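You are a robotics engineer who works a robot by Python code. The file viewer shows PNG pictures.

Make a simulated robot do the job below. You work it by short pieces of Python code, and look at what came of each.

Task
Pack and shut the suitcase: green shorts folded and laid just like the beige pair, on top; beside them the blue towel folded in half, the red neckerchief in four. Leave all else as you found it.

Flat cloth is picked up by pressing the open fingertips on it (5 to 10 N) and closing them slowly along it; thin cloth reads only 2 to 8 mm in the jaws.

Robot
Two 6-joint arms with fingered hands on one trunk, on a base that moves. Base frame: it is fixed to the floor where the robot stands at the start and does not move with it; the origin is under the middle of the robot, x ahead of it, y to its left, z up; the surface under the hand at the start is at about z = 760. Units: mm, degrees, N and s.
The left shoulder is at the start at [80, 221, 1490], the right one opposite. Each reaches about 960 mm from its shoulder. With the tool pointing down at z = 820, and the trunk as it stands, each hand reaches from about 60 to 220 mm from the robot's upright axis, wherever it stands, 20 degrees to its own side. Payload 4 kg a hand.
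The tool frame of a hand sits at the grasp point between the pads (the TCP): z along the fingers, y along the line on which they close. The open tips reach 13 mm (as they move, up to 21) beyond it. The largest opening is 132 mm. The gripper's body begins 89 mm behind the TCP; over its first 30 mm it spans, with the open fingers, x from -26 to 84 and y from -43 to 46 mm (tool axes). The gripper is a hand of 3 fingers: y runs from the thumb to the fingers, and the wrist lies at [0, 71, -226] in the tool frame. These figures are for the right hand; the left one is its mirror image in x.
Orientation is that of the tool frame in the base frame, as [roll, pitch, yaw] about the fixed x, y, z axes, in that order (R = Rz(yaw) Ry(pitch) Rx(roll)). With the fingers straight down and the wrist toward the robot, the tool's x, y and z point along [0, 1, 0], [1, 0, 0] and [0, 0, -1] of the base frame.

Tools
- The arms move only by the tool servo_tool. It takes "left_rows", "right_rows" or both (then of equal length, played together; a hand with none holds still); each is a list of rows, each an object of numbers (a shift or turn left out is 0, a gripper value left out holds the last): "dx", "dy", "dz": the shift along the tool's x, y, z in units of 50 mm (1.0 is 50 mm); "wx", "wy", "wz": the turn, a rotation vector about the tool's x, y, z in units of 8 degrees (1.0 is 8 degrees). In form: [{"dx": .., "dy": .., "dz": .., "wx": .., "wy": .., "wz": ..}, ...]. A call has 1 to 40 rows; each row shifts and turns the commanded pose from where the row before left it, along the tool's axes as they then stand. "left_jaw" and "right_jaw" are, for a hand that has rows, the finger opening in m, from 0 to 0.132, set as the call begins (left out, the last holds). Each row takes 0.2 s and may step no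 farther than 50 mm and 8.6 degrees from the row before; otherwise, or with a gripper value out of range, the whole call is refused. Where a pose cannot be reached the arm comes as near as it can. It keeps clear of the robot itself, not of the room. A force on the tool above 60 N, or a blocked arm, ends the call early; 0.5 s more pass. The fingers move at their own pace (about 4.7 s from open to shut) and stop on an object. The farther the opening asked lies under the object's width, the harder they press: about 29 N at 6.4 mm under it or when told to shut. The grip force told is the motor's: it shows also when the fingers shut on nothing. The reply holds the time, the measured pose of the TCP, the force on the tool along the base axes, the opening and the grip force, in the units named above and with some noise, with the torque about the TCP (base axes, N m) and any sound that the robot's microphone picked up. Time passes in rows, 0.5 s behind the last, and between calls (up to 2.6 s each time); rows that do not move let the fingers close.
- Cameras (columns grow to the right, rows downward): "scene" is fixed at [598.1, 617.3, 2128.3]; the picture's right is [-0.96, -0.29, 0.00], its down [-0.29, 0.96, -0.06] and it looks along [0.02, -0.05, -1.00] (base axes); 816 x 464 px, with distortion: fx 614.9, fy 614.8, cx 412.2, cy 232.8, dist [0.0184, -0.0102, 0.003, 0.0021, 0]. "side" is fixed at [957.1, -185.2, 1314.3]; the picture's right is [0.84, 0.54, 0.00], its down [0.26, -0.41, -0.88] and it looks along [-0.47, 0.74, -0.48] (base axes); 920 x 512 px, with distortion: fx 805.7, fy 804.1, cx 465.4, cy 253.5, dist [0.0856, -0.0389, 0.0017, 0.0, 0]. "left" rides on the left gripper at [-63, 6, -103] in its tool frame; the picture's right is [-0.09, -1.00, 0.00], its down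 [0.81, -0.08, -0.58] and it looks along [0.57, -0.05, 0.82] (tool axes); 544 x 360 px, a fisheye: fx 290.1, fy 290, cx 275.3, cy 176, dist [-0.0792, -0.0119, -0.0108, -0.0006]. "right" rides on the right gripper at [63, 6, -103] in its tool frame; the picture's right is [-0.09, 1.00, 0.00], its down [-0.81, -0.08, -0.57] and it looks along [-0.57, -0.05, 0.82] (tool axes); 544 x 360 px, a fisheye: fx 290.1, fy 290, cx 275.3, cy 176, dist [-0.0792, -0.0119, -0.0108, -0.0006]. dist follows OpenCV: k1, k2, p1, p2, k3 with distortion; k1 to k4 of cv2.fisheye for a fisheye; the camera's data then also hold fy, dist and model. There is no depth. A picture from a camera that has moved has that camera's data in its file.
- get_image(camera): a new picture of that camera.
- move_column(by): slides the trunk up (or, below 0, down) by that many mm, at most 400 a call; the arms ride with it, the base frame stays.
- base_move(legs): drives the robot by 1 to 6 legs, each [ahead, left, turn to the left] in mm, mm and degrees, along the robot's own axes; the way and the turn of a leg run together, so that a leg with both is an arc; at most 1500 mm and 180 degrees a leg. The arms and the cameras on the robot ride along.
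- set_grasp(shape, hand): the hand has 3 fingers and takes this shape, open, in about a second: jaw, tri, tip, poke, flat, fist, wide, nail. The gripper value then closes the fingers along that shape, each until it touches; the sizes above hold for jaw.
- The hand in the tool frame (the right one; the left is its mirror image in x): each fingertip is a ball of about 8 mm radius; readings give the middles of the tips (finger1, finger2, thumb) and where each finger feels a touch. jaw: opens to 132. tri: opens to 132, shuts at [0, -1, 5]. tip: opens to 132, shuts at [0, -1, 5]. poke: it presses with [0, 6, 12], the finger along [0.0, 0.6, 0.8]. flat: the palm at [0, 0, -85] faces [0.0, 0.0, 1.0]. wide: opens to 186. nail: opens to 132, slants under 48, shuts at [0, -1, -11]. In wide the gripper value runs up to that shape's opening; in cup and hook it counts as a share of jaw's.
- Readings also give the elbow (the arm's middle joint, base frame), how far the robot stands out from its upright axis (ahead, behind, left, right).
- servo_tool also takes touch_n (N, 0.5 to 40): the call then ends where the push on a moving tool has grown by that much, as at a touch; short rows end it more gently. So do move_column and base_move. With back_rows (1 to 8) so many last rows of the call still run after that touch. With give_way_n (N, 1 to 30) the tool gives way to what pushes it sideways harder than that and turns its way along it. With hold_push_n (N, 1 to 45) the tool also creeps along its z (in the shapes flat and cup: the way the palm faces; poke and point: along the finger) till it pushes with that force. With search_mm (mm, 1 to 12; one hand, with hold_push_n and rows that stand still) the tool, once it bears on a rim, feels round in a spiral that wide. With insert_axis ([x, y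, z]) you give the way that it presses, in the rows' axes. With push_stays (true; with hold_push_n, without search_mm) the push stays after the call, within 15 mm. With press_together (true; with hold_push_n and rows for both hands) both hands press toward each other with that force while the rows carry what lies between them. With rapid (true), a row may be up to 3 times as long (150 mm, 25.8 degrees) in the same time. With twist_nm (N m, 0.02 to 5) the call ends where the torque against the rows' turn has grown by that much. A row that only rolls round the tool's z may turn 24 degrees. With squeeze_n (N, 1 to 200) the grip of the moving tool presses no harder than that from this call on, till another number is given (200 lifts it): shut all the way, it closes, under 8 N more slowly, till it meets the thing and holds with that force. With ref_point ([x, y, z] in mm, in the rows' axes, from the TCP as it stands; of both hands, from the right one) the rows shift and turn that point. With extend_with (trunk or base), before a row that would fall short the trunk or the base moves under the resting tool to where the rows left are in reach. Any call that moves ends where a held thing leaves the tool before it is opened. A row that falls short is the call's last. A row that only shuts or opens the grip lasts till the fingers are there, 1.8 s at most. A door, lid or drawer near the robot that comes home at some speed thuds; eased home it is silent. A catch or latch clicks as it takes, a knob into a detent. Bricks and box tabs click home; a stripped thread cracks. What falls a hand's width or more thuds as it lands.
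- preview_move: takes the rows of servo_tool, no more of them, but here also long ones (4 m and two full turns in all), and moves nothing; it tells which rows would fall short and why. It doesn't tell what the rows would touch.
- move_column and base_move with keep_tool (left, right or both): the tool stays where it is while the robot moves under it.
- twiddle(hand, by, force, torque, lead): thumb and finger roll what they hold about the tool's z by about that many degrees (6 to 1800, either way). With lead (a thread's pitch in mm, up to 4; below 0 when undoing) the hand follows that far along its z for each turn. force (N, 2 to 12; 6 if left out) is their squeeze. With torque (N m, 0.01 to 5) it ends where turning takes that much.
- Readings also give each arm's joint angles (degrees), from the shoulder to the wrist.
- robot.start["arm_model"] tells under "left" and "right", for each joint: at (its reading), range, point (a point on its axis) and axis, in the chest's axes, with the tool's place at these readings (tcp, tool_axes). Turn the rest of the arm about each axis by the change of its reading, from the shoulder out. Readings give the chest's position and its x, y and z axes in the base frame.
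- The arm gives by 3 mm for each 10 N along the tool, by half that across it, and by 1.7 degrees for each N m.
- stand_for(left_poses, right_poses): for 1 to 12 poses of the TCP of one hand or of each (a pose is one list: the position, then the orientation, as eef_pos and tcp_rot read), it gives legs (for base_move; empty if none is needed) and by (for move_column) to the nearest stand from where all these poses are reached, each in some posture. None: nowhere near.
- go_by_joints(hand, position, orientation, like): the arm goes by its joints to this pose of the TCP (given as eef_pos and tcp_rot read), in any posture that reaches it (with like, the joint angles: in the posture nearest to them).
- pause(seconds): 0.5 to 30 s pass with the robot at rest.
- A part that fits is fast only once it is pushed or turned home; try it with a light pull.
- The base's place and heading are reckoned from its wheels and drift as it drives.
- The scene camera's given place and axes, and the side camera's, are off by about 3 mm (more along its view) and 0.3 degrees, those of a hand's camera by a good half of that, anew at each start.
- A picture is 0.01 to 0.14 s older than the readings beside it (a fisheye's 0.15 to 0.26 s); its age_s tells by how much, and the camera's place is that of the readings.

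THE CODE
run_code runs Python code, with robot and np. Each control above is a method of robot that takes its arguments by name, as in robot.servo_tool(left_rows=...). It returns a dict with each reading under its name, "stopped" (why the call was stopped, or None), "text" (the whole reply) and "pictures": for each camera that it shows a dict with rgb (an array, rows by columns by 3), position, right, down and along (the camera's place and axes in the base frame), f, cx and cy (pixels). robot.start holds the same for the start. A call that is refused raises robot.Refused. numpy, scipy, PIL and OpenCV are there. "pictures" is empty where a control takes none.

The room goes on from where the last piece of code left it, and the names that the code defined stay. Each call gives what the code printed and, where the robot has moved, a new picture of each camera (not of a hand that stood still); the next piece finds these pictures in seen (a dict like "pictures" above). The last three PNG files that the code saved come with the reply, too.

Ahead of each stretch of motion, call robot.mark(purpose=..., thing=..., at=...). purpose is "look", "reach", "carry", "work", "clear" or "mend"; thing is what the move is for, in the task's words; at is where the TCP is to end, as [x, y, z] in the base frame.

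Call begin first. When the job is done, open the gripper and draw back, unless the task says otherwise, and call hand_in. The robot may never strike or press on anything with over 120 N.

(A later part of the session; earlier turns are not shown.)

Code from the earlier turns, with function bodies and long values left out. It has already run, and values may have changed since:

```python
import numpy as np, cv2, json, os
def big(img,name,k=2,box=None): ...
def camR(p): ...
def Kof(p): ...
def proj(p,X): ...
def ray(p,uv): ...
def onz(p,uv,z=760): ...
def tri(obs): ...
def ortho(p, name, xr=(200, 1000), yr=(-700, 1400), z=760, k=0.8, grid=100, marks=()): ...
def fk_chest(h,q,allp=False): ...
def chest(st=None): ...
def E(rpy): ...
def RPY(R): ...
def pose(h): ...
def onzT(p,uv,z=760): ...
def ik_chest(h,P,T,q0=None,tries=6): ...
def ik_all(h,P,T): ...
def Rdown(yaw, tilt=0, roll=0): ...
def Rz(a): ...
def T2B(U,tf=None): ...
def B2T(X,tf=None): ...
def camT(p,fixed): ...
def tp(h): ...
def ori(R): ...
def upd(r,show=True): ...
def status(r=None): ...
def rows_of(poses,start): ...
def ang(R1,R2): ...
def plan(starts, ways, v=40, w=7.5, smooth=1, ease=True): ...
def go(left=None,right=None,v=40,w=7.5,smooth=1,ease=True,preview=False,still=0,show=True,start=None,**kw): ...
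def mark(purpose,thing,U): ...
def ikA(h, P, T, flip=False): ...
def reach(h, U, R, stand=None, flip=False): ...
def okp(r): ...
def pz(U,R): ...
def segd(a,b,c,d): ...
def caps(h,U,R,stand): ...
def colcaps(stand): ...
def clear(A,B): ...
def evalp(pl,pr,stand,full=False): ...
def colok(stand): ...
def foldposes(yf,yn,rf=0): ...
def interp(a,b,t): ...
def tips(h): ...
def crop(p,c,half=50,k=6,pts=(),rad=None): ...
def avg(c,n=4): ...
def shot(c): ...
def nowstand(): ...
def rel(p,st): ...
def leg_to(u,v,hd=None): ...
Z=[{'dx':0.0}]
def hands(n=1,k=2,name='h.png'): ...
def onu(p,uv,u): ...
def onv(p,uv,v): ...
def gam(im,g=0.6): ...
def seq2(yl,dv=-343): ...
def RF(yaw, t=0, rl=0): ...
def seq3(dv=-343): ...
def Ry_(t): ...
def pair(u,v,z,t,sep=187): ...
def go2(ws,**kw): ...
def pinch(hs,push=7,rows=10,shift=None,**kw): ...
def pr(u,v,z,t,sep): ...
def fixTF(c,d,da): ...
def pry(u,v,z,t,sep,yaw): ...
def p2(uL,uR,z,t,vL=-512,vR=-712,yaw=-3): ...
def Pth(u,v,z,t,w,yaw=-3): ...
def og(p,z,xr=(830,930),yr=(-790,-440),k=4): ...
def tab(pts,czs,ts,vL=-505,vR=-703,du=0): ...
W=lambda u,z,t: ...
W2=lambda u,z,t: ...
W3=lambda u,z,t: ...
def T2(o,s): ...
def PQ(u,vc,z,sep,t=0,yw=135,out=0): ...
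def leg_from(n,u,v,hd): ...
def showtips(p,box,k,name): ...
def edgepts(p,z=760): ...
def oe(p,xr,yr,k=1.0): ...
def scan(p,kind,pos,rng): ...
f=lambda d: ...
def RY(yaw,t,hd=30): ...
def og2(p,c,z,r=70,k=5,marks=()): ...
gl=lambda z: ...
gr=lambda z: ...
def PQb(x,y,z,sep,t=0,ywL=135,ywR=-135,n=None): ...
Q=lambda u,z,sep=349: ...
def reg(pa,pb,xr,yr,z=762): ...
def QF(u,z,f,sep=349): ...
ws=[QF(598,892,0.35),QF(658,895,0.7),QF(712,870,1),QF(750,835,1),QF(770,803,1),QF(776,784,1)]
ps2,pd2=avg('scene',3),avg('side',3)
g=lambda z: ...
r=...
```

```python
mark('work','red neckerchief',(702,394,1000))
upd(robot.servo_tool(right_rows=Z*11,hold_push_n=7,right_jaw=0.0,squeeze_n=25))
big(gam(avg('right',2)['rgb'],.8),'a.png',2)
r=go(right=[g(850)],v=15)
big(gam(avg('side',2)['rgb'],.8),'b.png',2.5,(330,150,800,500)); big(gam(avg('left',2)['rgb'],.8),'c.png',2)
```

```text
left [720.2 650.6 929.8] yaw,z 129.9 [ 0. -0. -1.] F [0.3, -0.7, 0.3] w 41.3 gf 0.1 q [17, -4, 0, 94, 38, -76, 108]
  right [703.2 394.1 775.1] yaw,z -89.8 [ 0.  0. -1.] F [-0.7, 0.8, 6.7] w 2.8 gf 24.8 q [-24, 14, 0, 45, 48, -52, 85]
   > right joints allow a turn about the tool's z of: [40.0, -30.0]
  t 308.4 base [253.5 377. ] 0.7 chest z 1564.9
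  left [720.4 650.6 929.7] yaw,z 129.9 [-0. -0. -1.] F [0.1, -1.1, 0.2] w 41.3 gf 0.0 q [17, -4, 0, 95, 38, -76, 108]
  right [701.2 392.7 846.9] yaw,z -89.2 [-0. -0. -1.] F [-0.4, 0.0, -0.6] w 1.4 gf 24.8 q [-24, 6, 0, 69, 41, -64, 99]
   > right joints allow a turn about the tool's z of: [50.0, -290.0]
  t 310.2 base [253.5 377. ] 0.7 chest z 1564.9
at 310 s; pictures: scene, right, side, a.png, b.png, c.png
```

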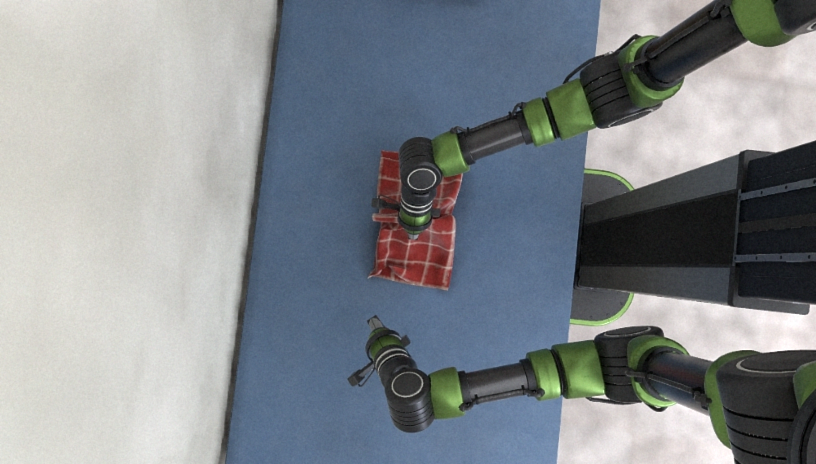

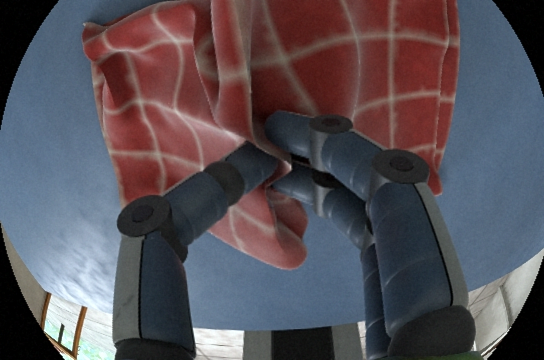

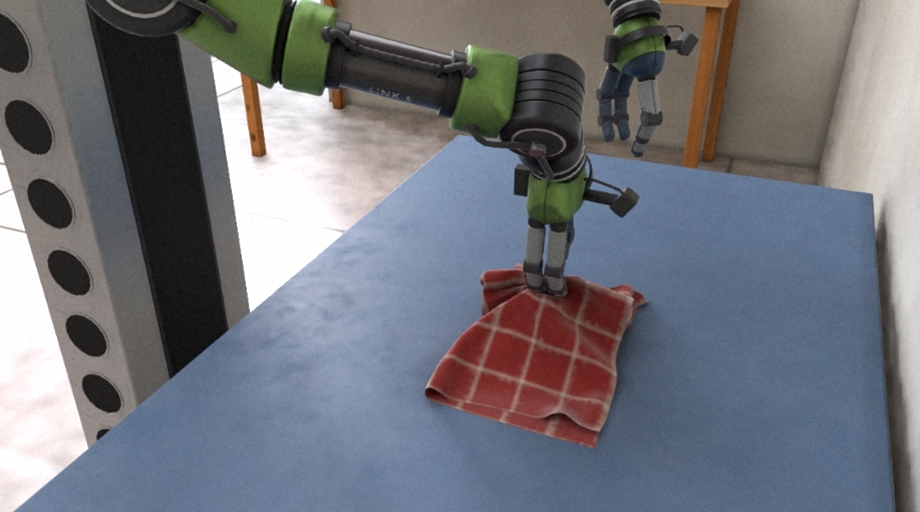

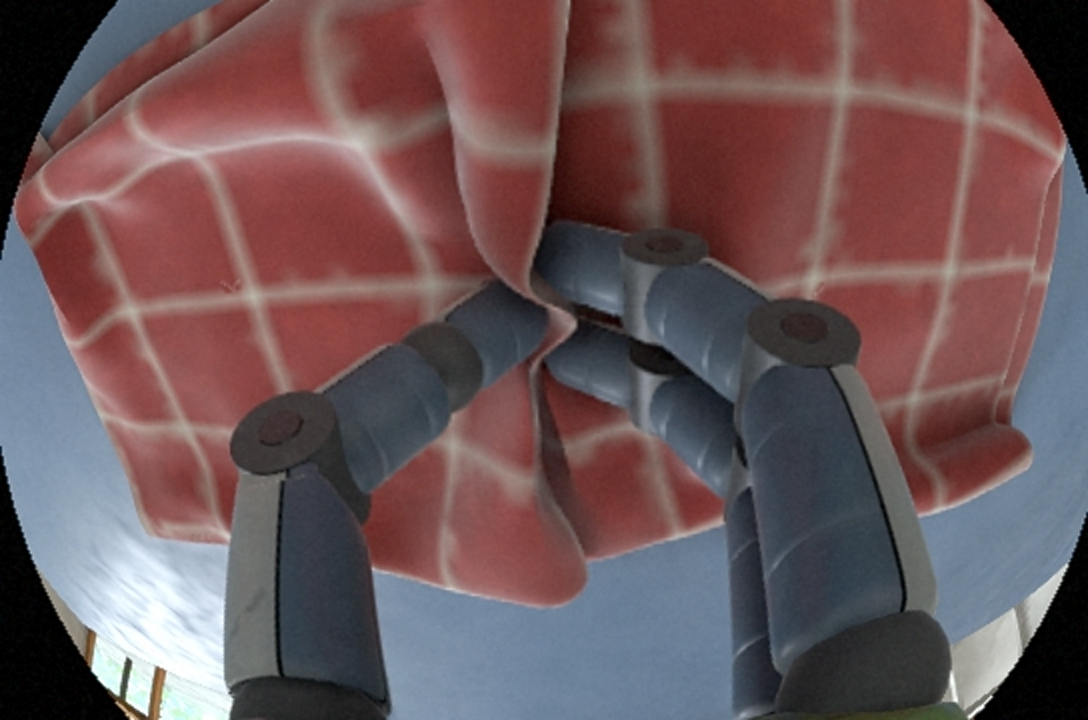

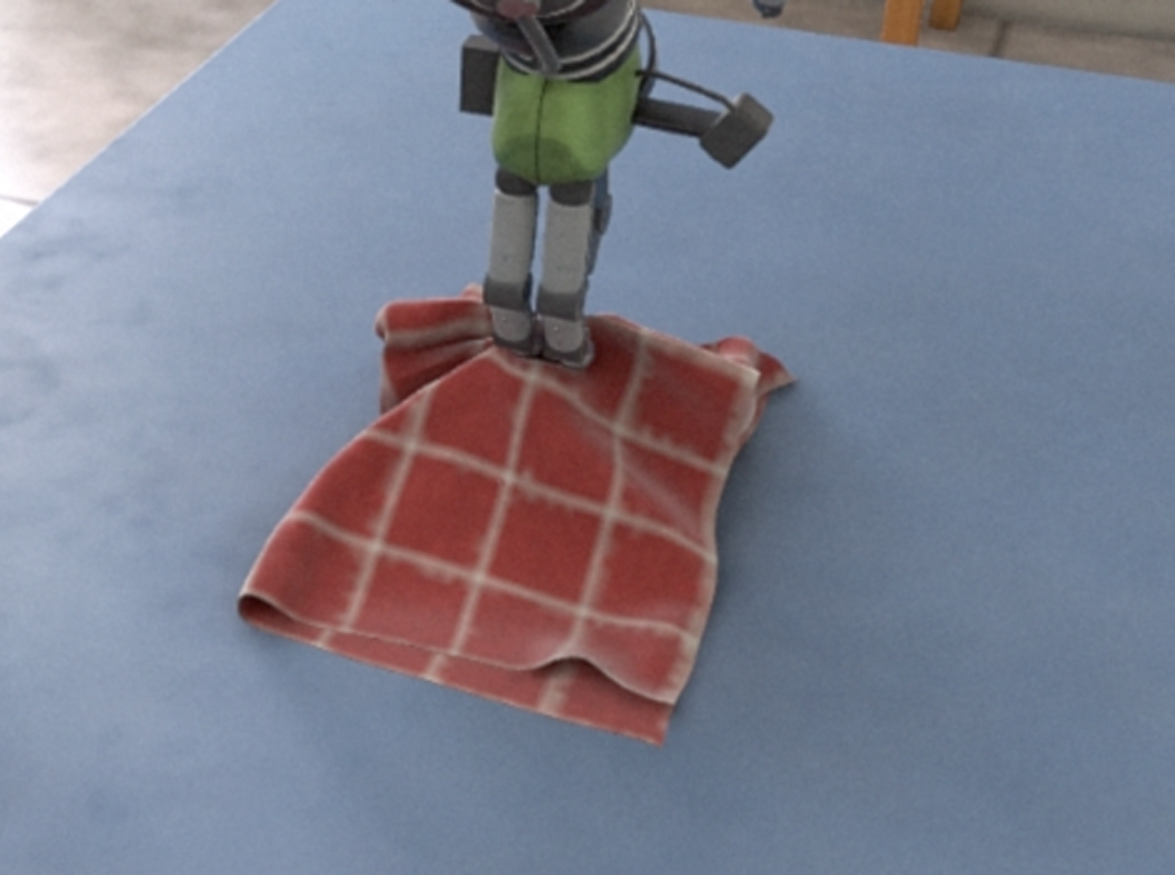

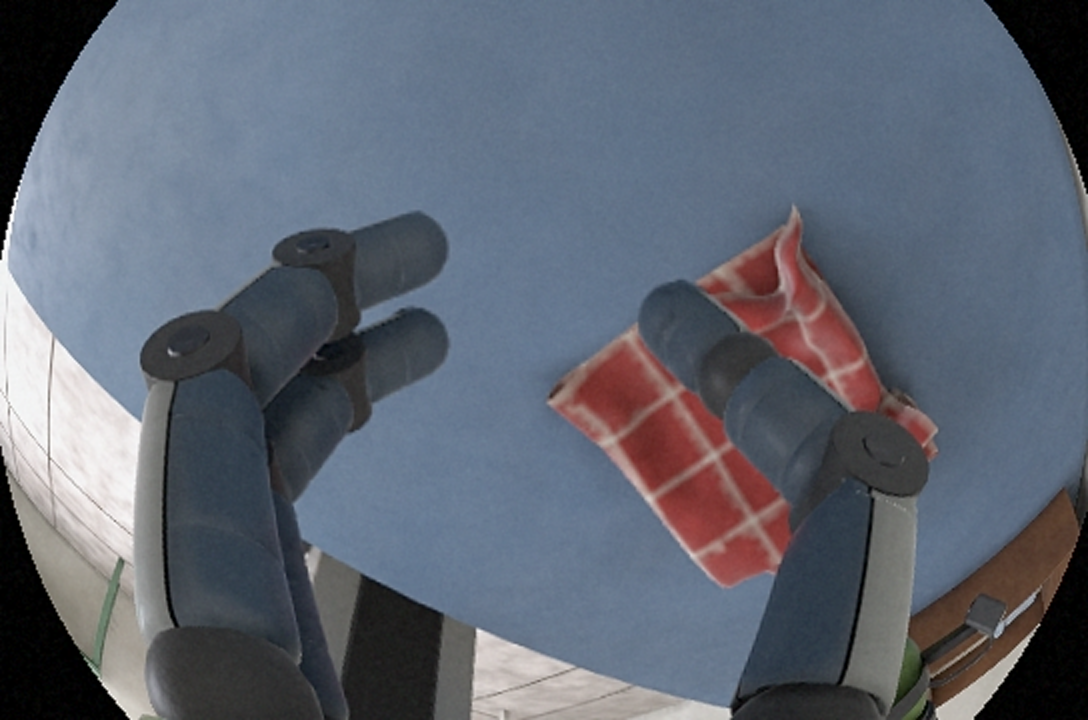

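```python
C_l,C_r,pd2,ps2=avg('left',5),avg('right',5),avg('side',5),avg('scene',5)
big(gam(C_l['rgb'],.8),'a.png',5,(340,80,500,300)); big(gam(pd2['rgb'],.8),'b.png',5,(410,240,670,460)); ortho(ps2,'c.png',(560,860),(190,600),765,3,50)
```

```text
at 310 s; pictures: a.png, b.png, c.png
```

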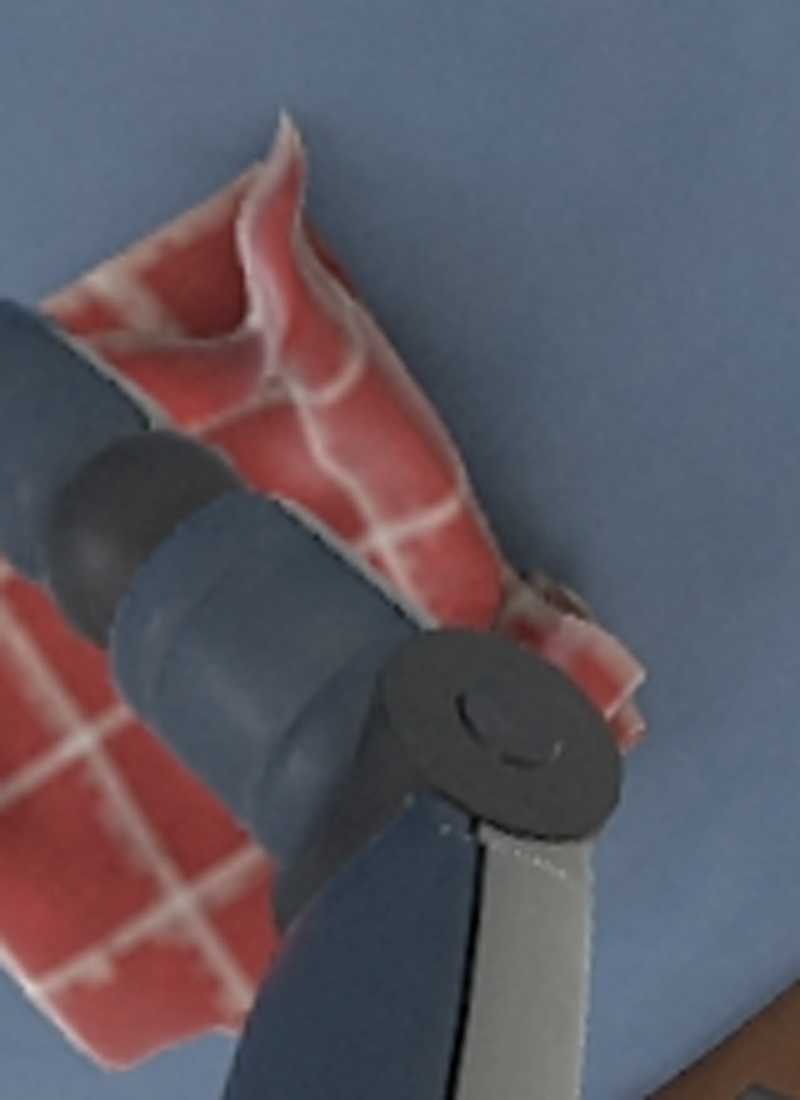

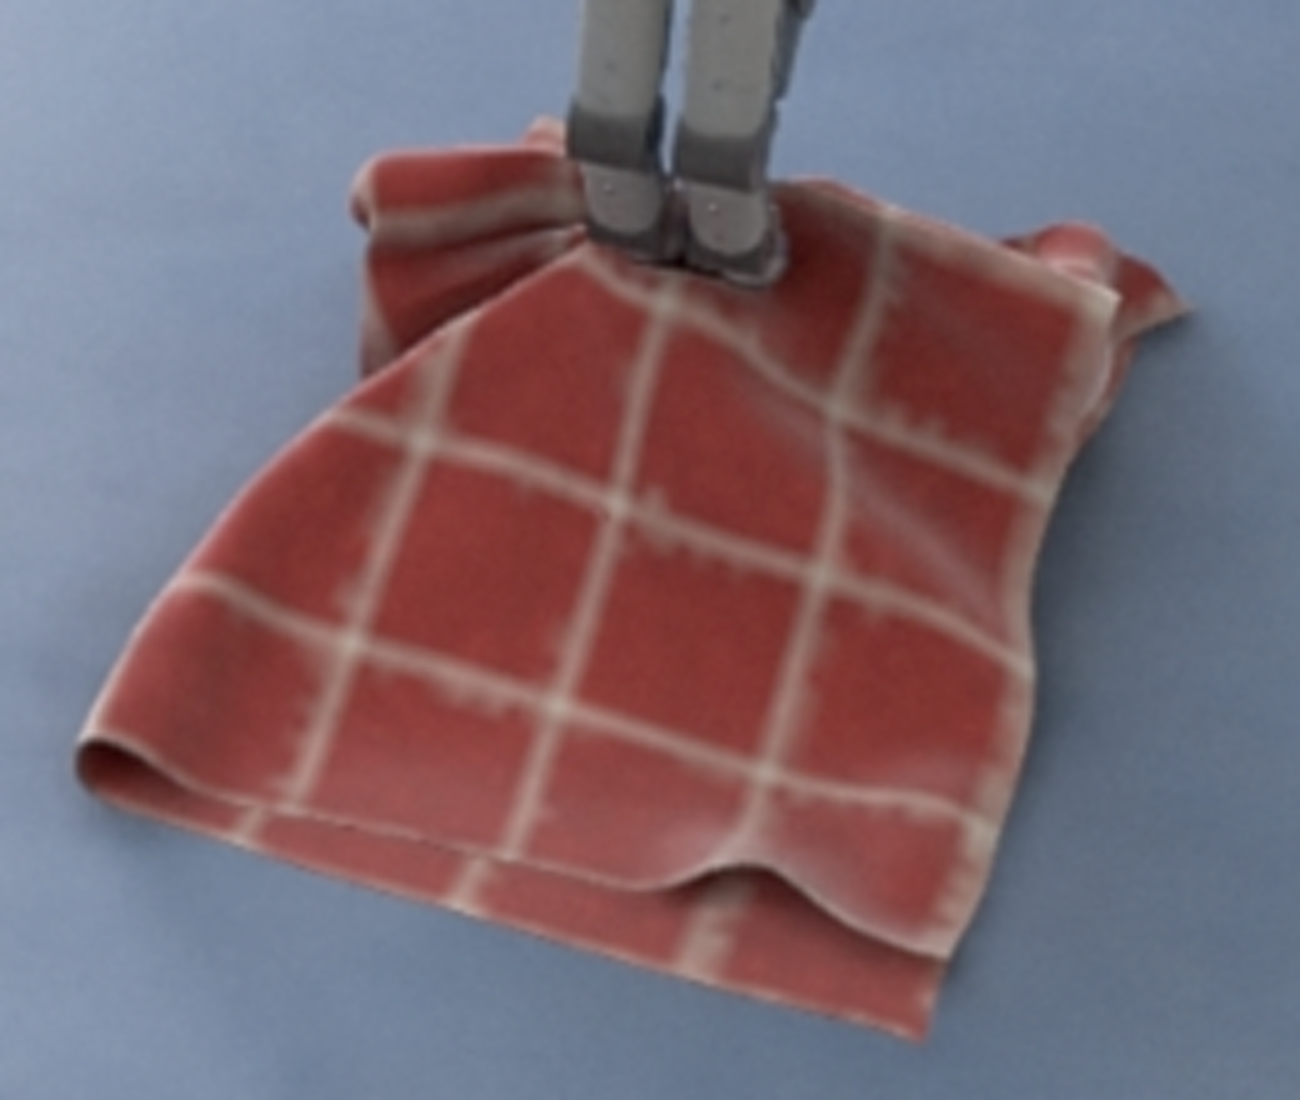

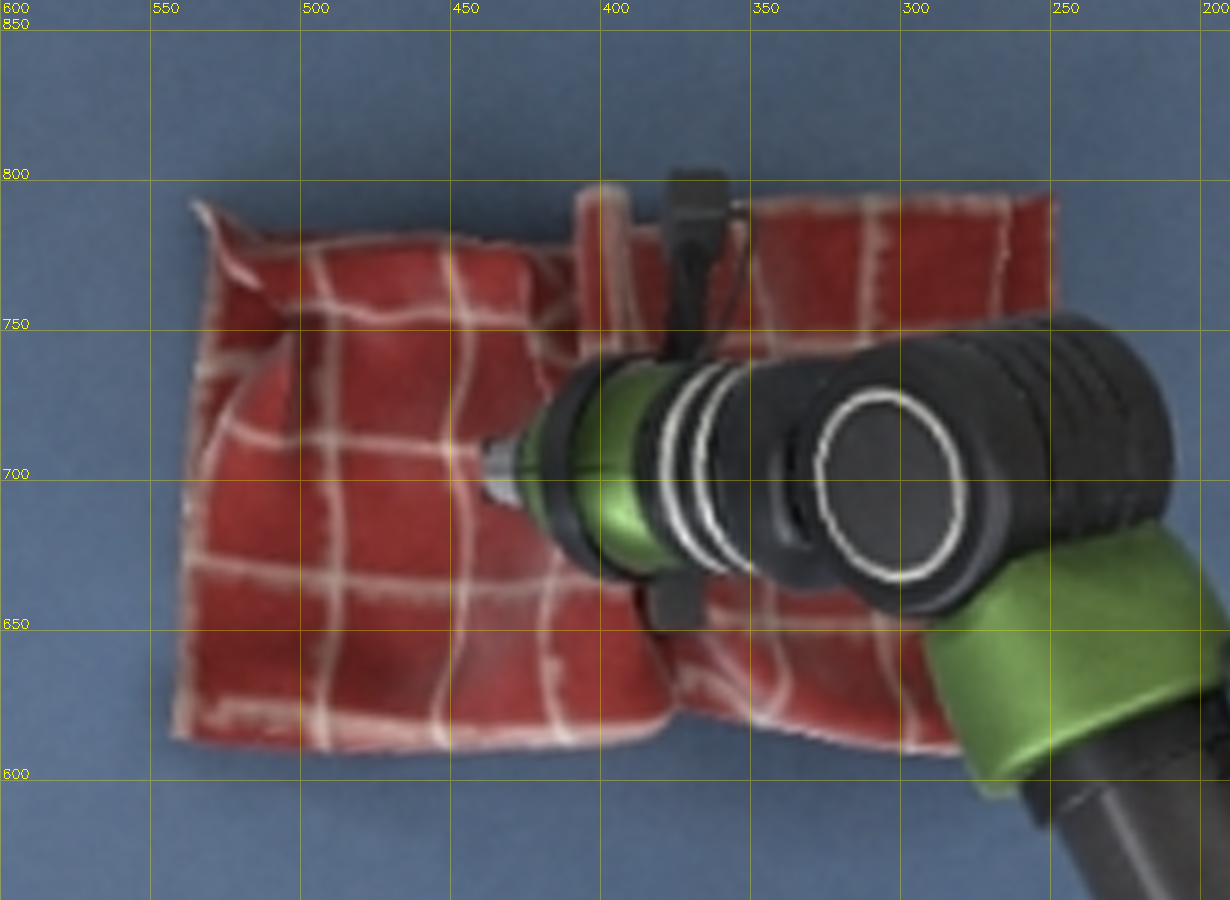

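```python
r=go(right=[g(915)],v=15,show=False)
big(gam(avg('side',2)['rgb'],.8),'a.png',3,(380,130,720,460)); big(gam(avg('left',2)['rgb'],.8),'c.png',4,(300,80,544,360))
```

```text
at 313 s; pictures: scene, right, side, a.png, c.png
```

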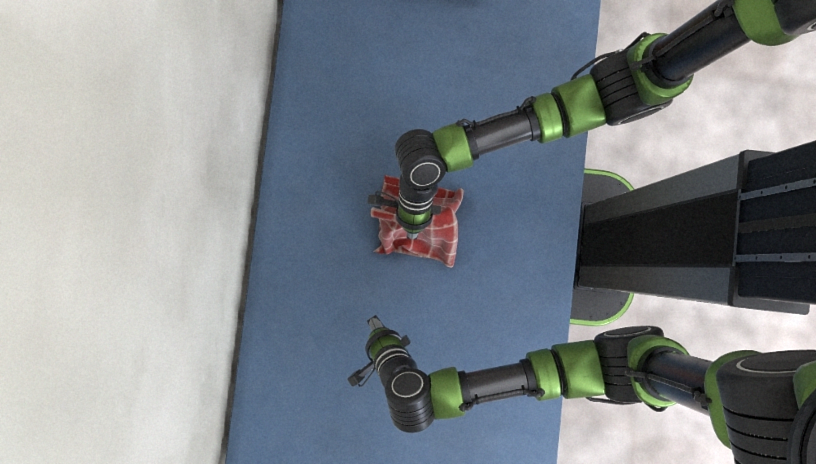

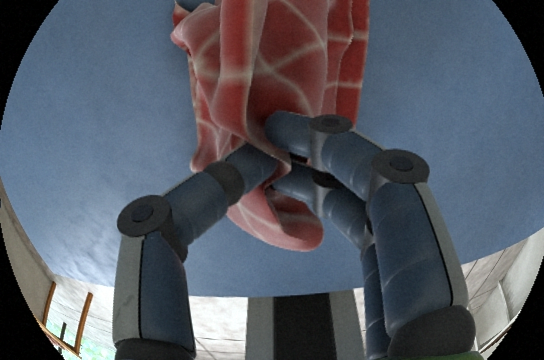

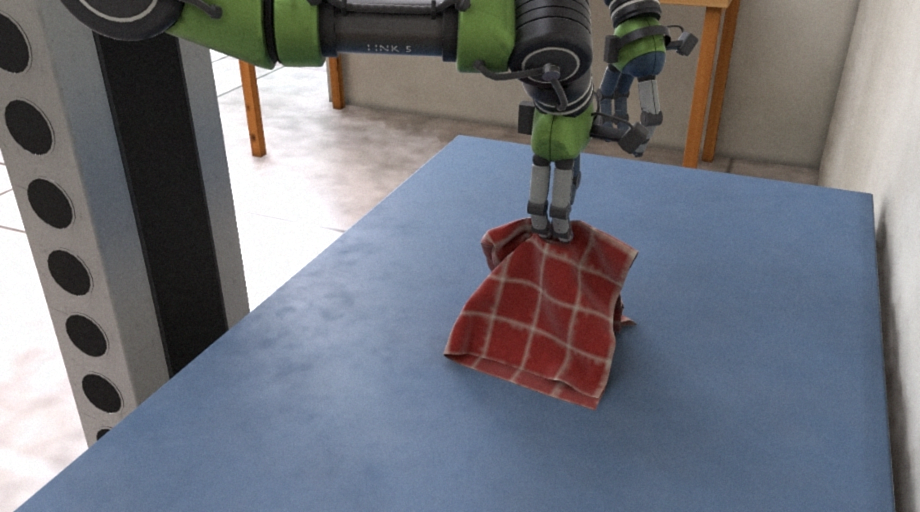

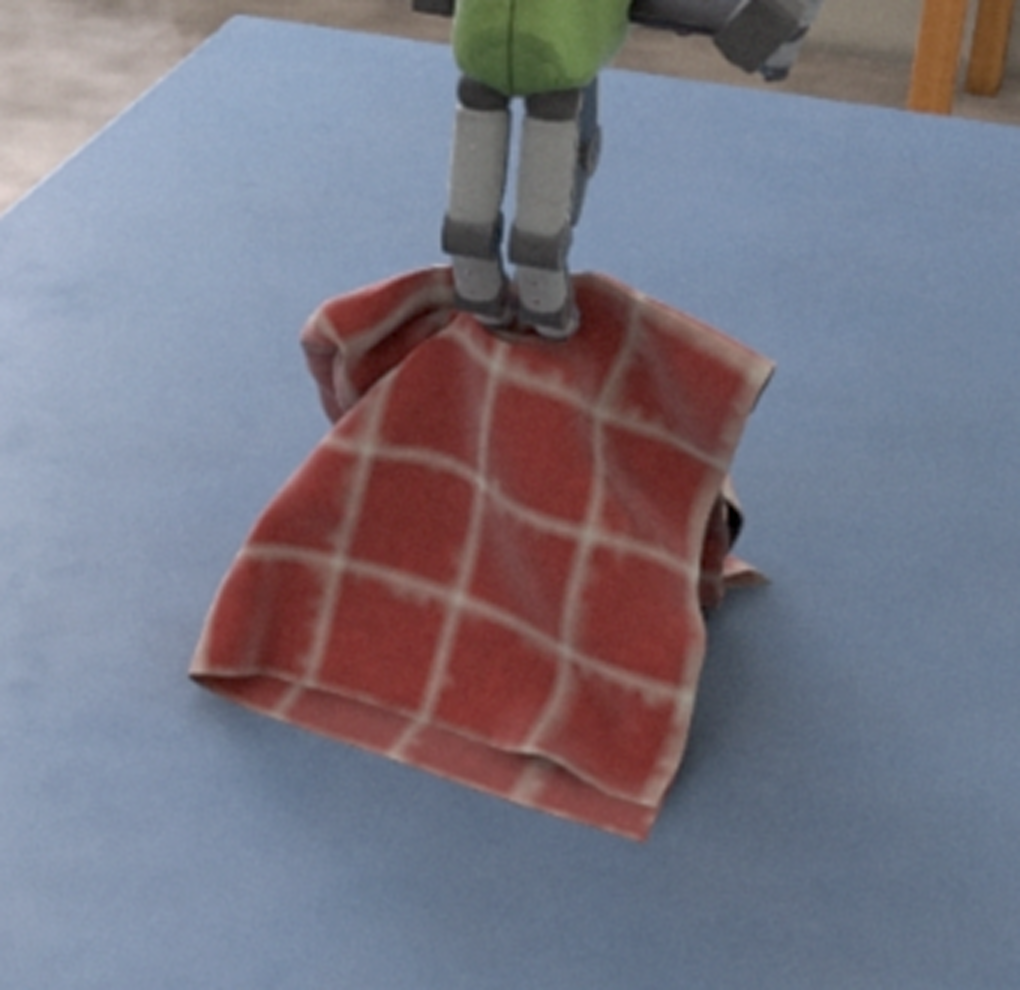

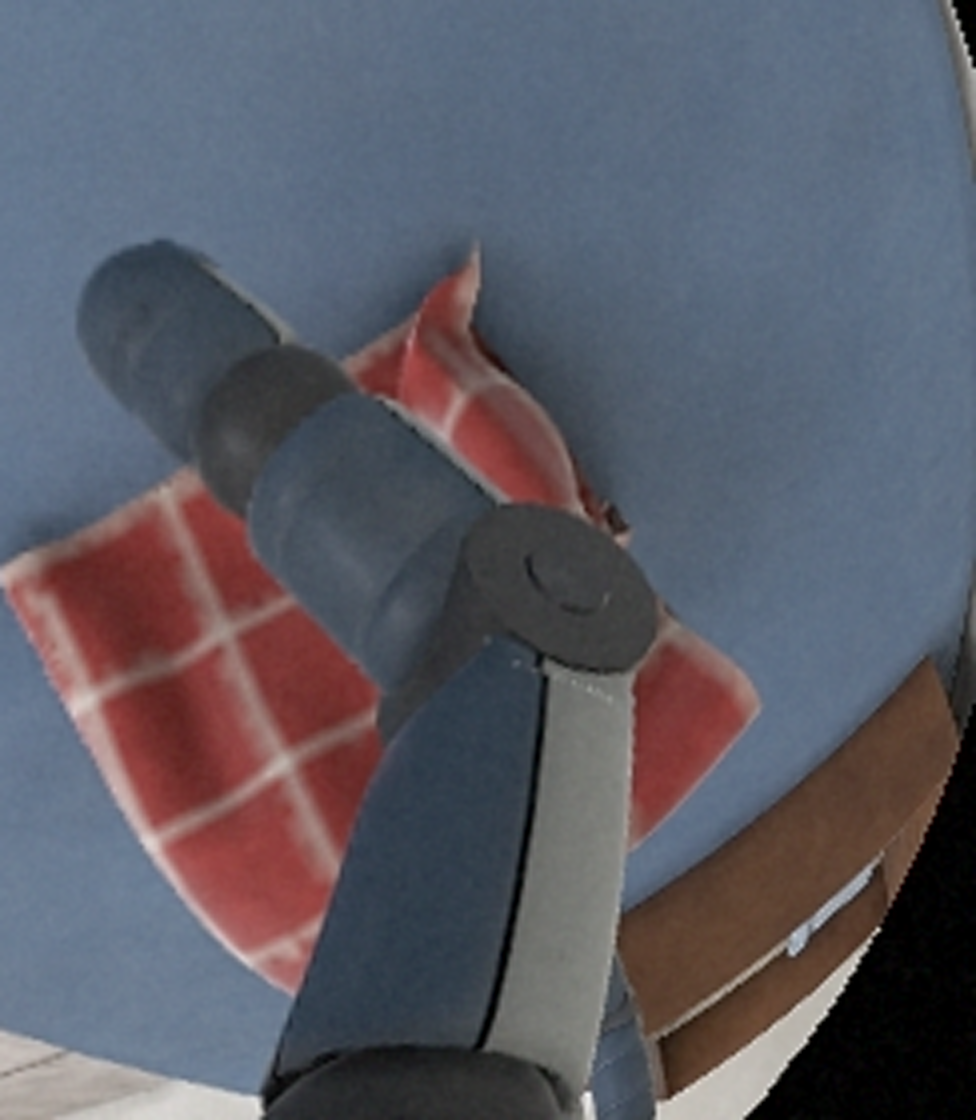

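```python
mark('carry','red neckerchief',(702,394,1090))
wl=[((720,660,1040),Rdown(135))]; wr=[((702,385,1090),Rdown(-89.5,5))]
r=go(left=wl,right=wr,preview=True)
if okp(r):
    r=go(left=wl,right=wr,v=22,still=2)
    big(gam(avg('side',3)['rgb'],.8),'a.png',3,(400,0,740,330)); big(gam(avg('left',2)['rgb'],.8),'c.png',4,(300,80,544,360)); big(gam(avg('scene',3)['rgb'],.8),'b.png',5,(330,130,490,290))
for st in ((235,-400,0),(235,-465,0),(280,-400,0),(200,-400,0)):
  for cz in (1500,1530,1565):
    print(st,cz,[reach('right',(703,v,z),Rdown(-90,t),st+(cz,))[0] for v,z,t in ((-400,1090,5),(-600,1040,15),(-735,985,25),(-735,945,32),(-680,880,45),(-610,815,55),(-585,795,58))])
```

```text
6 rows: every row is in reach
left fingertips at the last pose, as now bent (base frame): [[553.0, 835.0, 1035.0], [540.0, 815.0, 1035.0], [594.0, 794.0, 1036.0]]
right fingertips at the last pose, as now bent (base frame): [[622.0, 536.0, 1086.0], [598.0, 531.0, 1086.0], [608.0, 545.0, 1087.0]]
  left [ 719.6  660.1 1039.9] yaw,z 134.9 [-0.    0.01 -1.  ] F [0.5, 0.0, -0.7] w 41.3 gf 0.0 q [18, -3, 0, 113, 35, -89, 123]
  right [ 702.1  384.7 1090. ] yaw,z -89.6 [-0.   -0.09 -1.  ] F [-0.4, 0.1, -0.8] w 1.4 gf 25.1 q [-25, 7, 0, 110, 32, -99, 126]
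   > left joints allow a turn about the tool's z of: [40.0, -40.0]
   > right joints allow a turn about the tool's z of: [50.0, -30.0]
  t 314.9 base [253.5 377. ] 0.7 chest z 1564.9
(235, -400, 0) 1500 [7.3, -2.1, 1.4, 10.1, 24.4, 36.2, 27.0]
(235, -400, 0) 1530 [11.3, 2.3, 6.1, 15.0, 29.6, 30.4, 12.4]
(235, -400, 0) 1565 [16.0, 7.5, 11.7, 20.7, 35.8, 14.6, -99]
(235, -465, 0) 1500 [12.1, 1.8, 3.6, 11.3, 24.0, 32.5, 14.3]
(235, -465, 0) 1530 [16.1, 6.3, 8.3, 16.2, 29.2, 21.1, -99]
(235, -465, 0) 1565 [20.8, 11.5, 13.9, 22.0, 35.6, -99, -99]
(280, -400, 0) 1500 [6.7, -3.1, 0.1, 9.3, 23.7, 33.7, 37.2]
(280, -400, 0) 1530 [10.9, 1.5, 5.0, 14.2, 28.7, 39.6, 27.3]
(280, -400, 0) 1565 [15.9, 6.9, 10.6, 20.0, 34.8, 28.7, 8.0]
(200, -400, 0) 1500 [8.2, -0.8, 2.9, 11.3, 25.6, 31.1, 14.4]
(200, -400, 0) 1530 [12.1, 3.4, 7.5, 16.1, 30.9, 19.2, -99]
(200, -400, 0) 1565 [16.6, 8.5, 13.0, 21.9, 37.5, -99, -99]
at 316 s; pictures: scene, right, left, side, a.png, c.png, b.png
```

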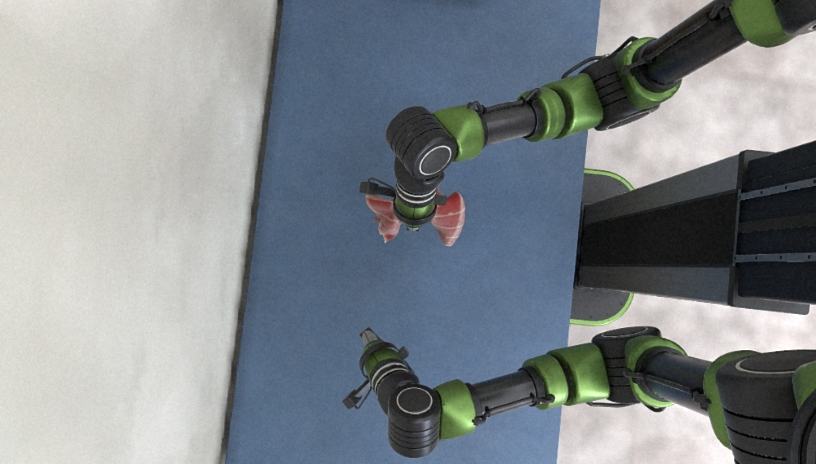

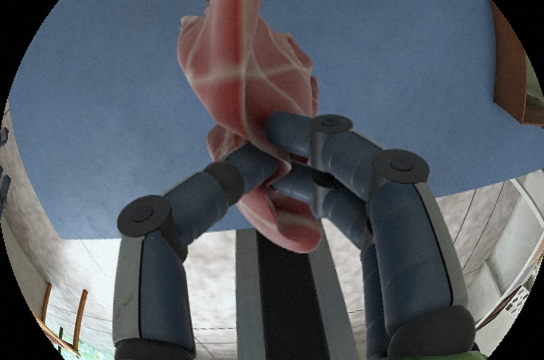

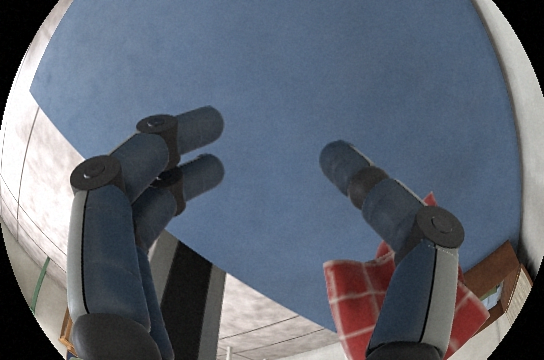

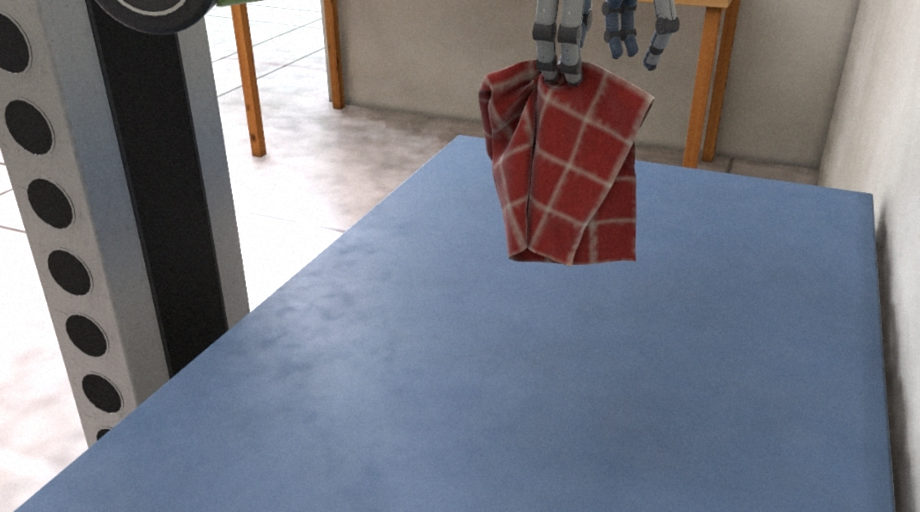

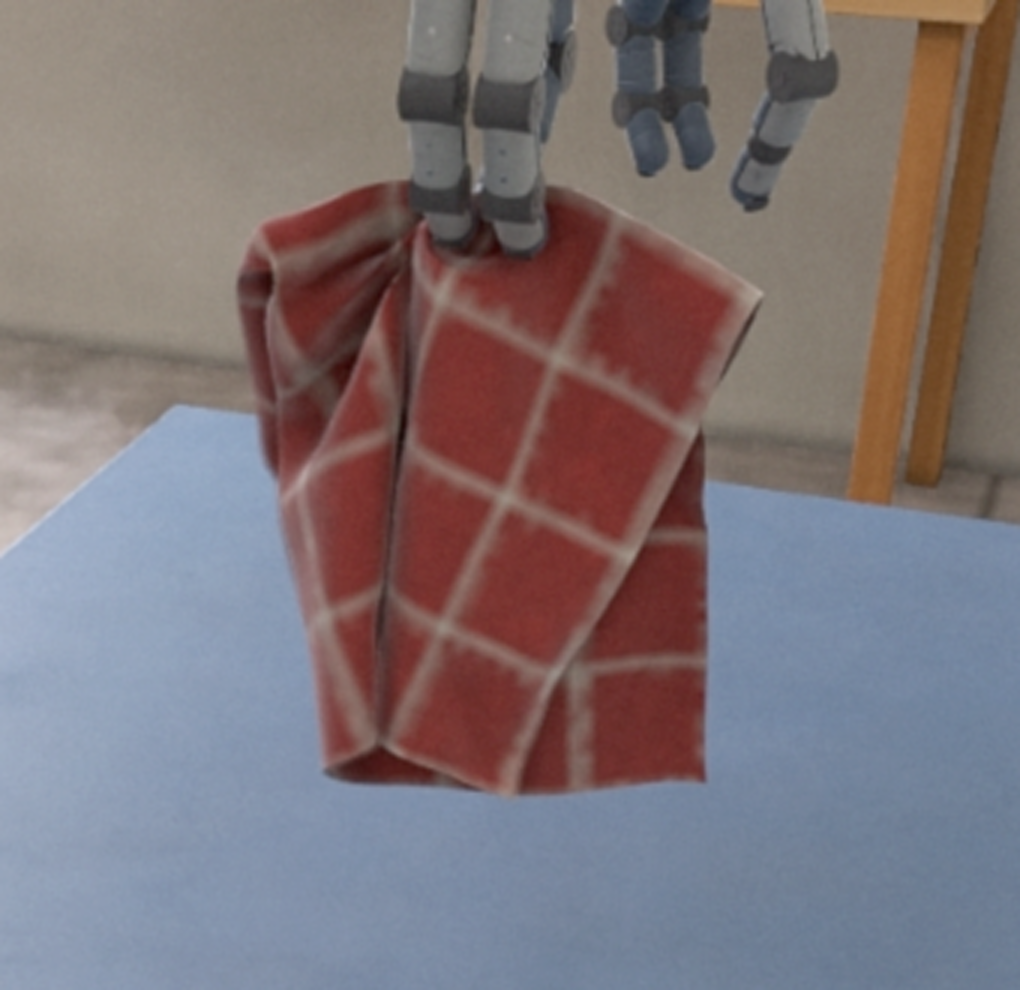

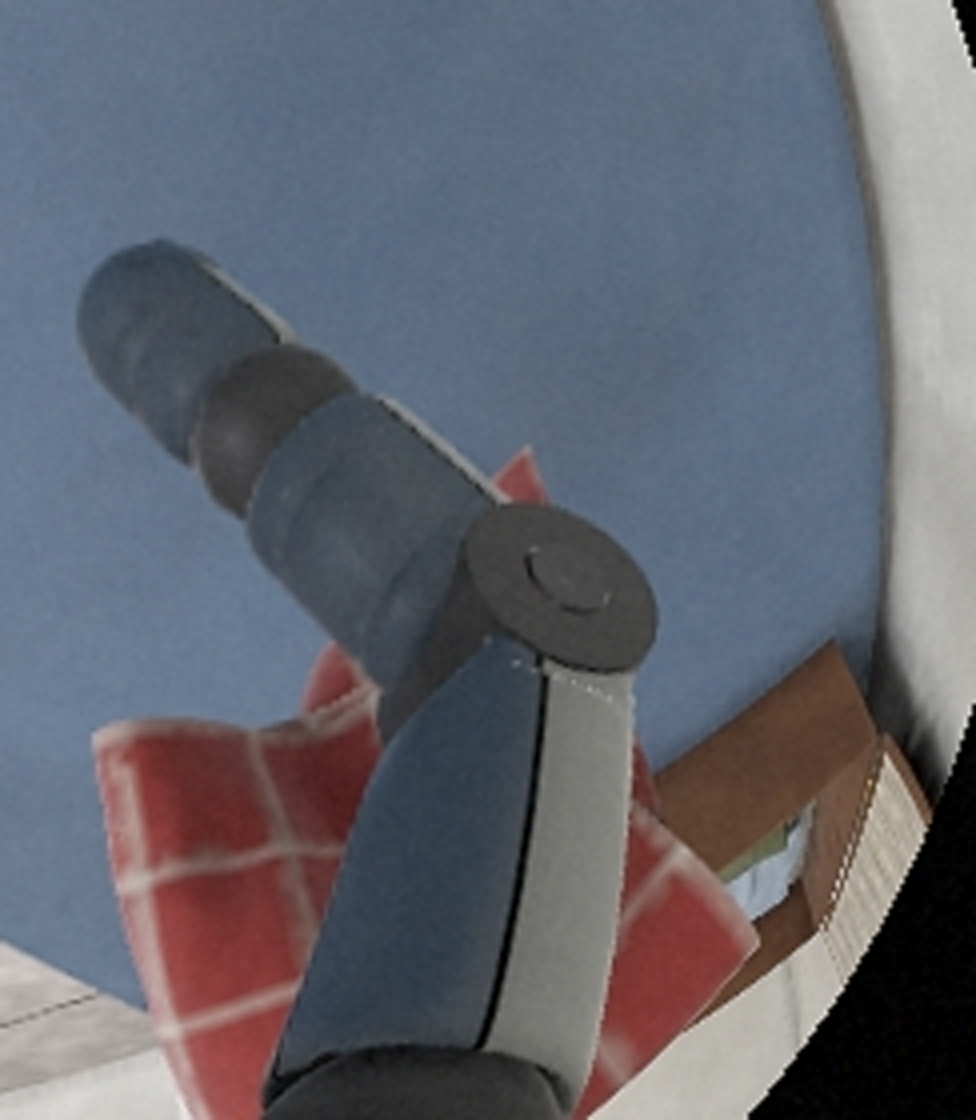

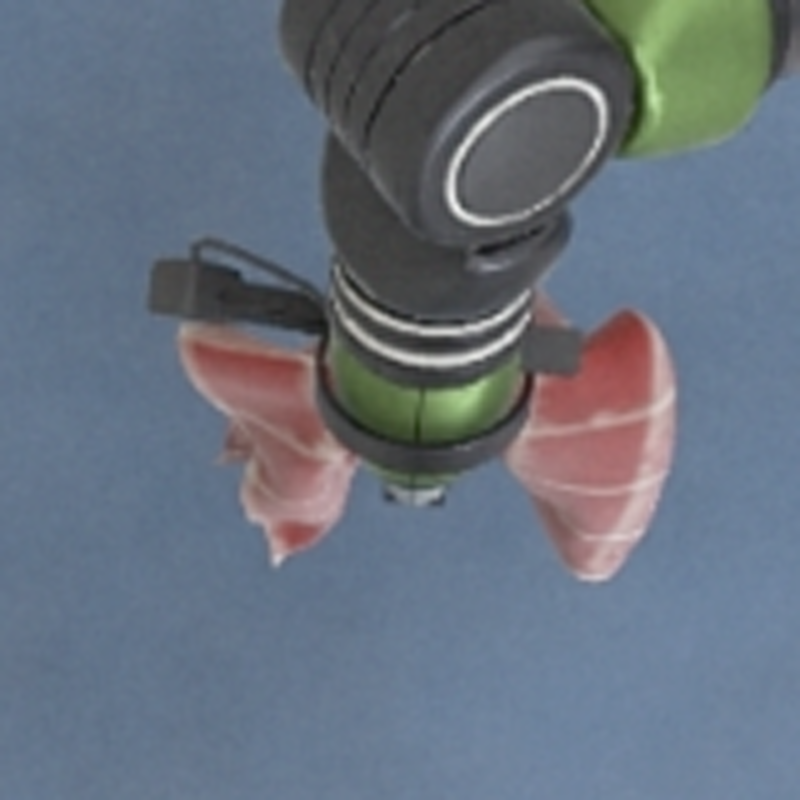

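```python
pd2=avg('side',2)
print(onv(pd2,[(636,260),(510,260),(571,264),(653,97),(483,85)],385))
n=nowstand()
for yw in (-160,-170):
  d=np.array([np.cos(np.radians(yw+180)),np.sin(np.radians(yw+180)),0])
  for c0 in ((580,150),(580,80),(620,120)):
    print(yw,c0,[reach('right',np.array([c0[0],c0[1],z])+d*s,Rdown(yw,t),n) for s,z,t in ((0,970,0),(60,890,5),(170,783,10),(170,783,25))])
for vb in (150,100,50):
  for yw in (10,20):
    s=(255,vb,0,1530); c=np.array([735,160,0]); e=Rz(yw)@np.array([0,68,0])
    print(vb,yw,[evalp((c+e+[0,0,z],Rdown(135+yw)),(c-e+[0,0,z],Rdown(-135+yw)),s,True) for z in (778,900,1080)])
```

```text
[[ 792.1  385.   900.4]
 [ 654.2  385.   870.7]
 [ 723.8  385.   880.7]
 [ 789.9  385.  1075. ]
 [ 619.9  385.  1067.1]]
-160 (580, 150) [(24.7, [10, -31, 0, 122, 22, -57, 145]), (18.6, [1, -18, 0, 101, 15, -51, 153]), (13.5, [-6, 8, 0, 56, 12, -36, 158]), (6.6, [-7, 21, 0, 37, 4, -43, 165])]
-160 (580, 80) [(26.9, [29, -27, 0, 120, 31, -68, 126]), (36.0, [16, -16, 0, 100, 24, -57, 136]), (28.7, [5, 8, 0, 56, 19, -38, 143]), (16.6, [2, 20, 0, 39, 8, -45, 154])]
-160 (620, 120) [(29.1, [16, -23, 0, 118, 25, -62, 140]), (25.0, [7, -12, 0, 96, 18, -54, 147]), (21.9, [-1, 16, 0, 45, 17, -34, 150]), (-99, None)]
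-170 (580, 150) [(11.8, [6, -31, 0, 123, 13, -53, 160]), (6.4, [2, -18, 0, 101, 8, -49, 166]), (3.6, [-2, 9, 0, 55, 6, -34, 168]), (-0.2, [-3, 23, 0, 34, 2, -42, 172])]
-170 (580, 80) [(26.1, [27, -28, 0, 121, 26, -61, 138]), (25.0, [17, -16, 0, 100, 18, -53, 147]), (19.5, [8, 9, 0, 54, 15, -36, 153]), (11.0, [6, 23, 0, 33, 6, -42, 161])]
-170 (620, 120) [(18.7, [13, -24, 0, 118, 17, -58, 153]), (13.2, [7, -12, 0, 96, 12, -51, 159]), (11.5, [2, 17, 0, 43, 11, -31, 161]), (-99, None)]
150 10 [(24.2, 20), (14.6, 20), (7.4, 20)]
150 20 [(1.3, 20), (-1.6, 20), (-3.7, 20)]
100 10 [(35.0, 20), (24.0, 20), (14.0, 20)]
100 20 [(16.1, 20), (8.8, 20), (3.3, 20)]
50 10 [(28.9, 20), (24.7, 20), (14.8, 20)]
50 20 [(22.9, 20), (19.5, 20), (10.7, 20)]
at 316 s; pictures: none, as the robot has not moved
```

```python
yw=-169; d=np.array([np.cos(np.radians(yw+180)),np.sin(np.radians(yw+180)),0]); c0=np.array([555,110,0.])
L=lambda s,z,t:(c0+d*s+[0,0,z],Rdown(yw,t))
mark('work','red neckerchief',L(190,786,18)[0])
w1=[((620,220,1040),Rdown(-135)),L(0,1000,0)]
w2=[L(6,958,0),L(45,905,3),L(110,842,8),L(165,798,14),L(190,786,18)]
r=go(right=w1+w2,preview=True)
if okp(r):
    r=go(right=w1,v=25,w=6,still=3,show=False)
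    r=go(right=w2,v=16,still=1)
    ps2=avg('scene',3); ortho(ps2,'a.png',(480,860),(-80,320),765,2.5,50); big(gam(avg('right',2)['rgb'],.8),'b.png',2)
```

```text
20 rows: right hand would fall short: row 11, 12 (row 11: the arm would meet the robot's body; short by 8.0 mm and 2.0 degrees; another posture of the arm reaches the last pose; with extend_with the robot looks for a place from which the rows are in reach)
right fingertips at the last pose, as now bent (base frame): [[699.0, 299.0, 783.0], [690.0, 321.0, 783.0], [705.0, 315.0, 782.0]]
at 316 s; pictures: scene, side
```

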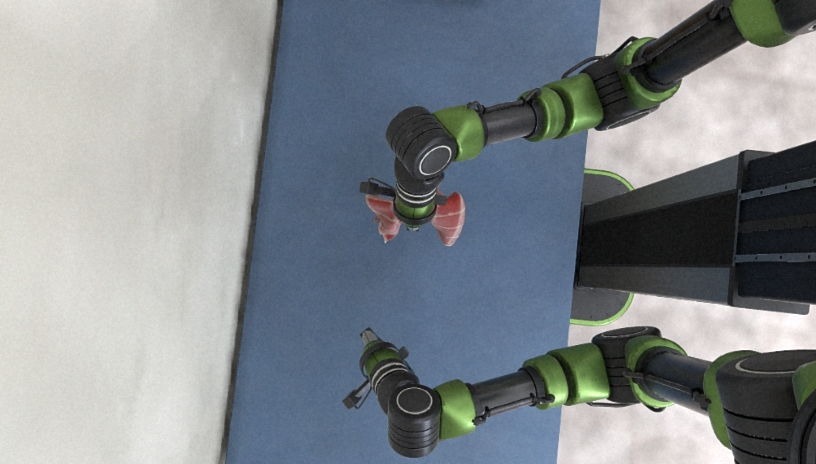

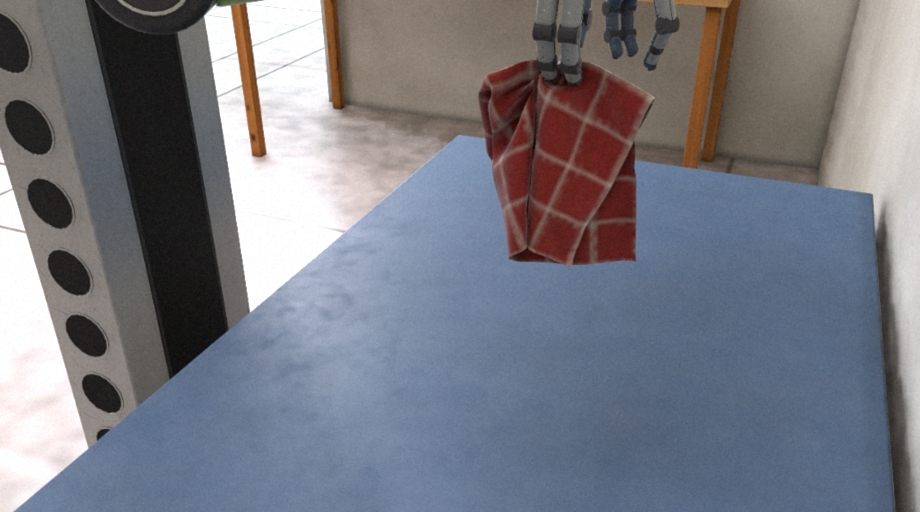

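```python
c0=np.array([585,100,0.])
mark('work','red neckerchief',L(185,786,12)[0])
w1=[((640,220,1040),Rdown(-135)),L(0,1000,3)]
w2=[L(6,958,3),L(45,905,5),L(110,842,8),L(162,798,11),L(185,786,12)]
r=go(right=w1+w2,preview=True)
if okp(r):
    r=go(right=w1,v=25,w=6,still=3,show=False)
    r=go(right=w2,v=16,still=1)
    ps2=avg('scene',3); ortho(ps2,'a.png',(480,860),(-80,320),765,2.5,50); big(gam(avg('right',2)['rgb'],.8),'b.png',2)
```

```text
19 rows: every row is in reach
right fingertips at the last pose, as now bent (base frame): [[726.0, 294.0, 783.0], [717.0, 316.0, 783.0], [732.0, 310.0, 782.0]]
  left [ 719.7  659.6 1040.2] yaw,z 134.9 [-0.    0.01 -1.  ] F [0.8, -0.1, -0.4] w 41.3 gf 0.2 q [18, -3, 0, 113, 35, -89, 123]
  right [767.7 134.4 787.1] yaw,z -169.2 [-0.2  -0.04 -0.98] F [-0.5, -0.6, -0.4] w 1.4 gf 24.6 q [4, 12, 0, 52, 12, -37, 158]
   > right joints allow a turn about the tool's z of: [0.0, -60.0]
  t 323.8 base [253.5 377. ] 0.7 chest z 1564.9
at 324 s; pictures: scene, right, side, a.png, b.png
```

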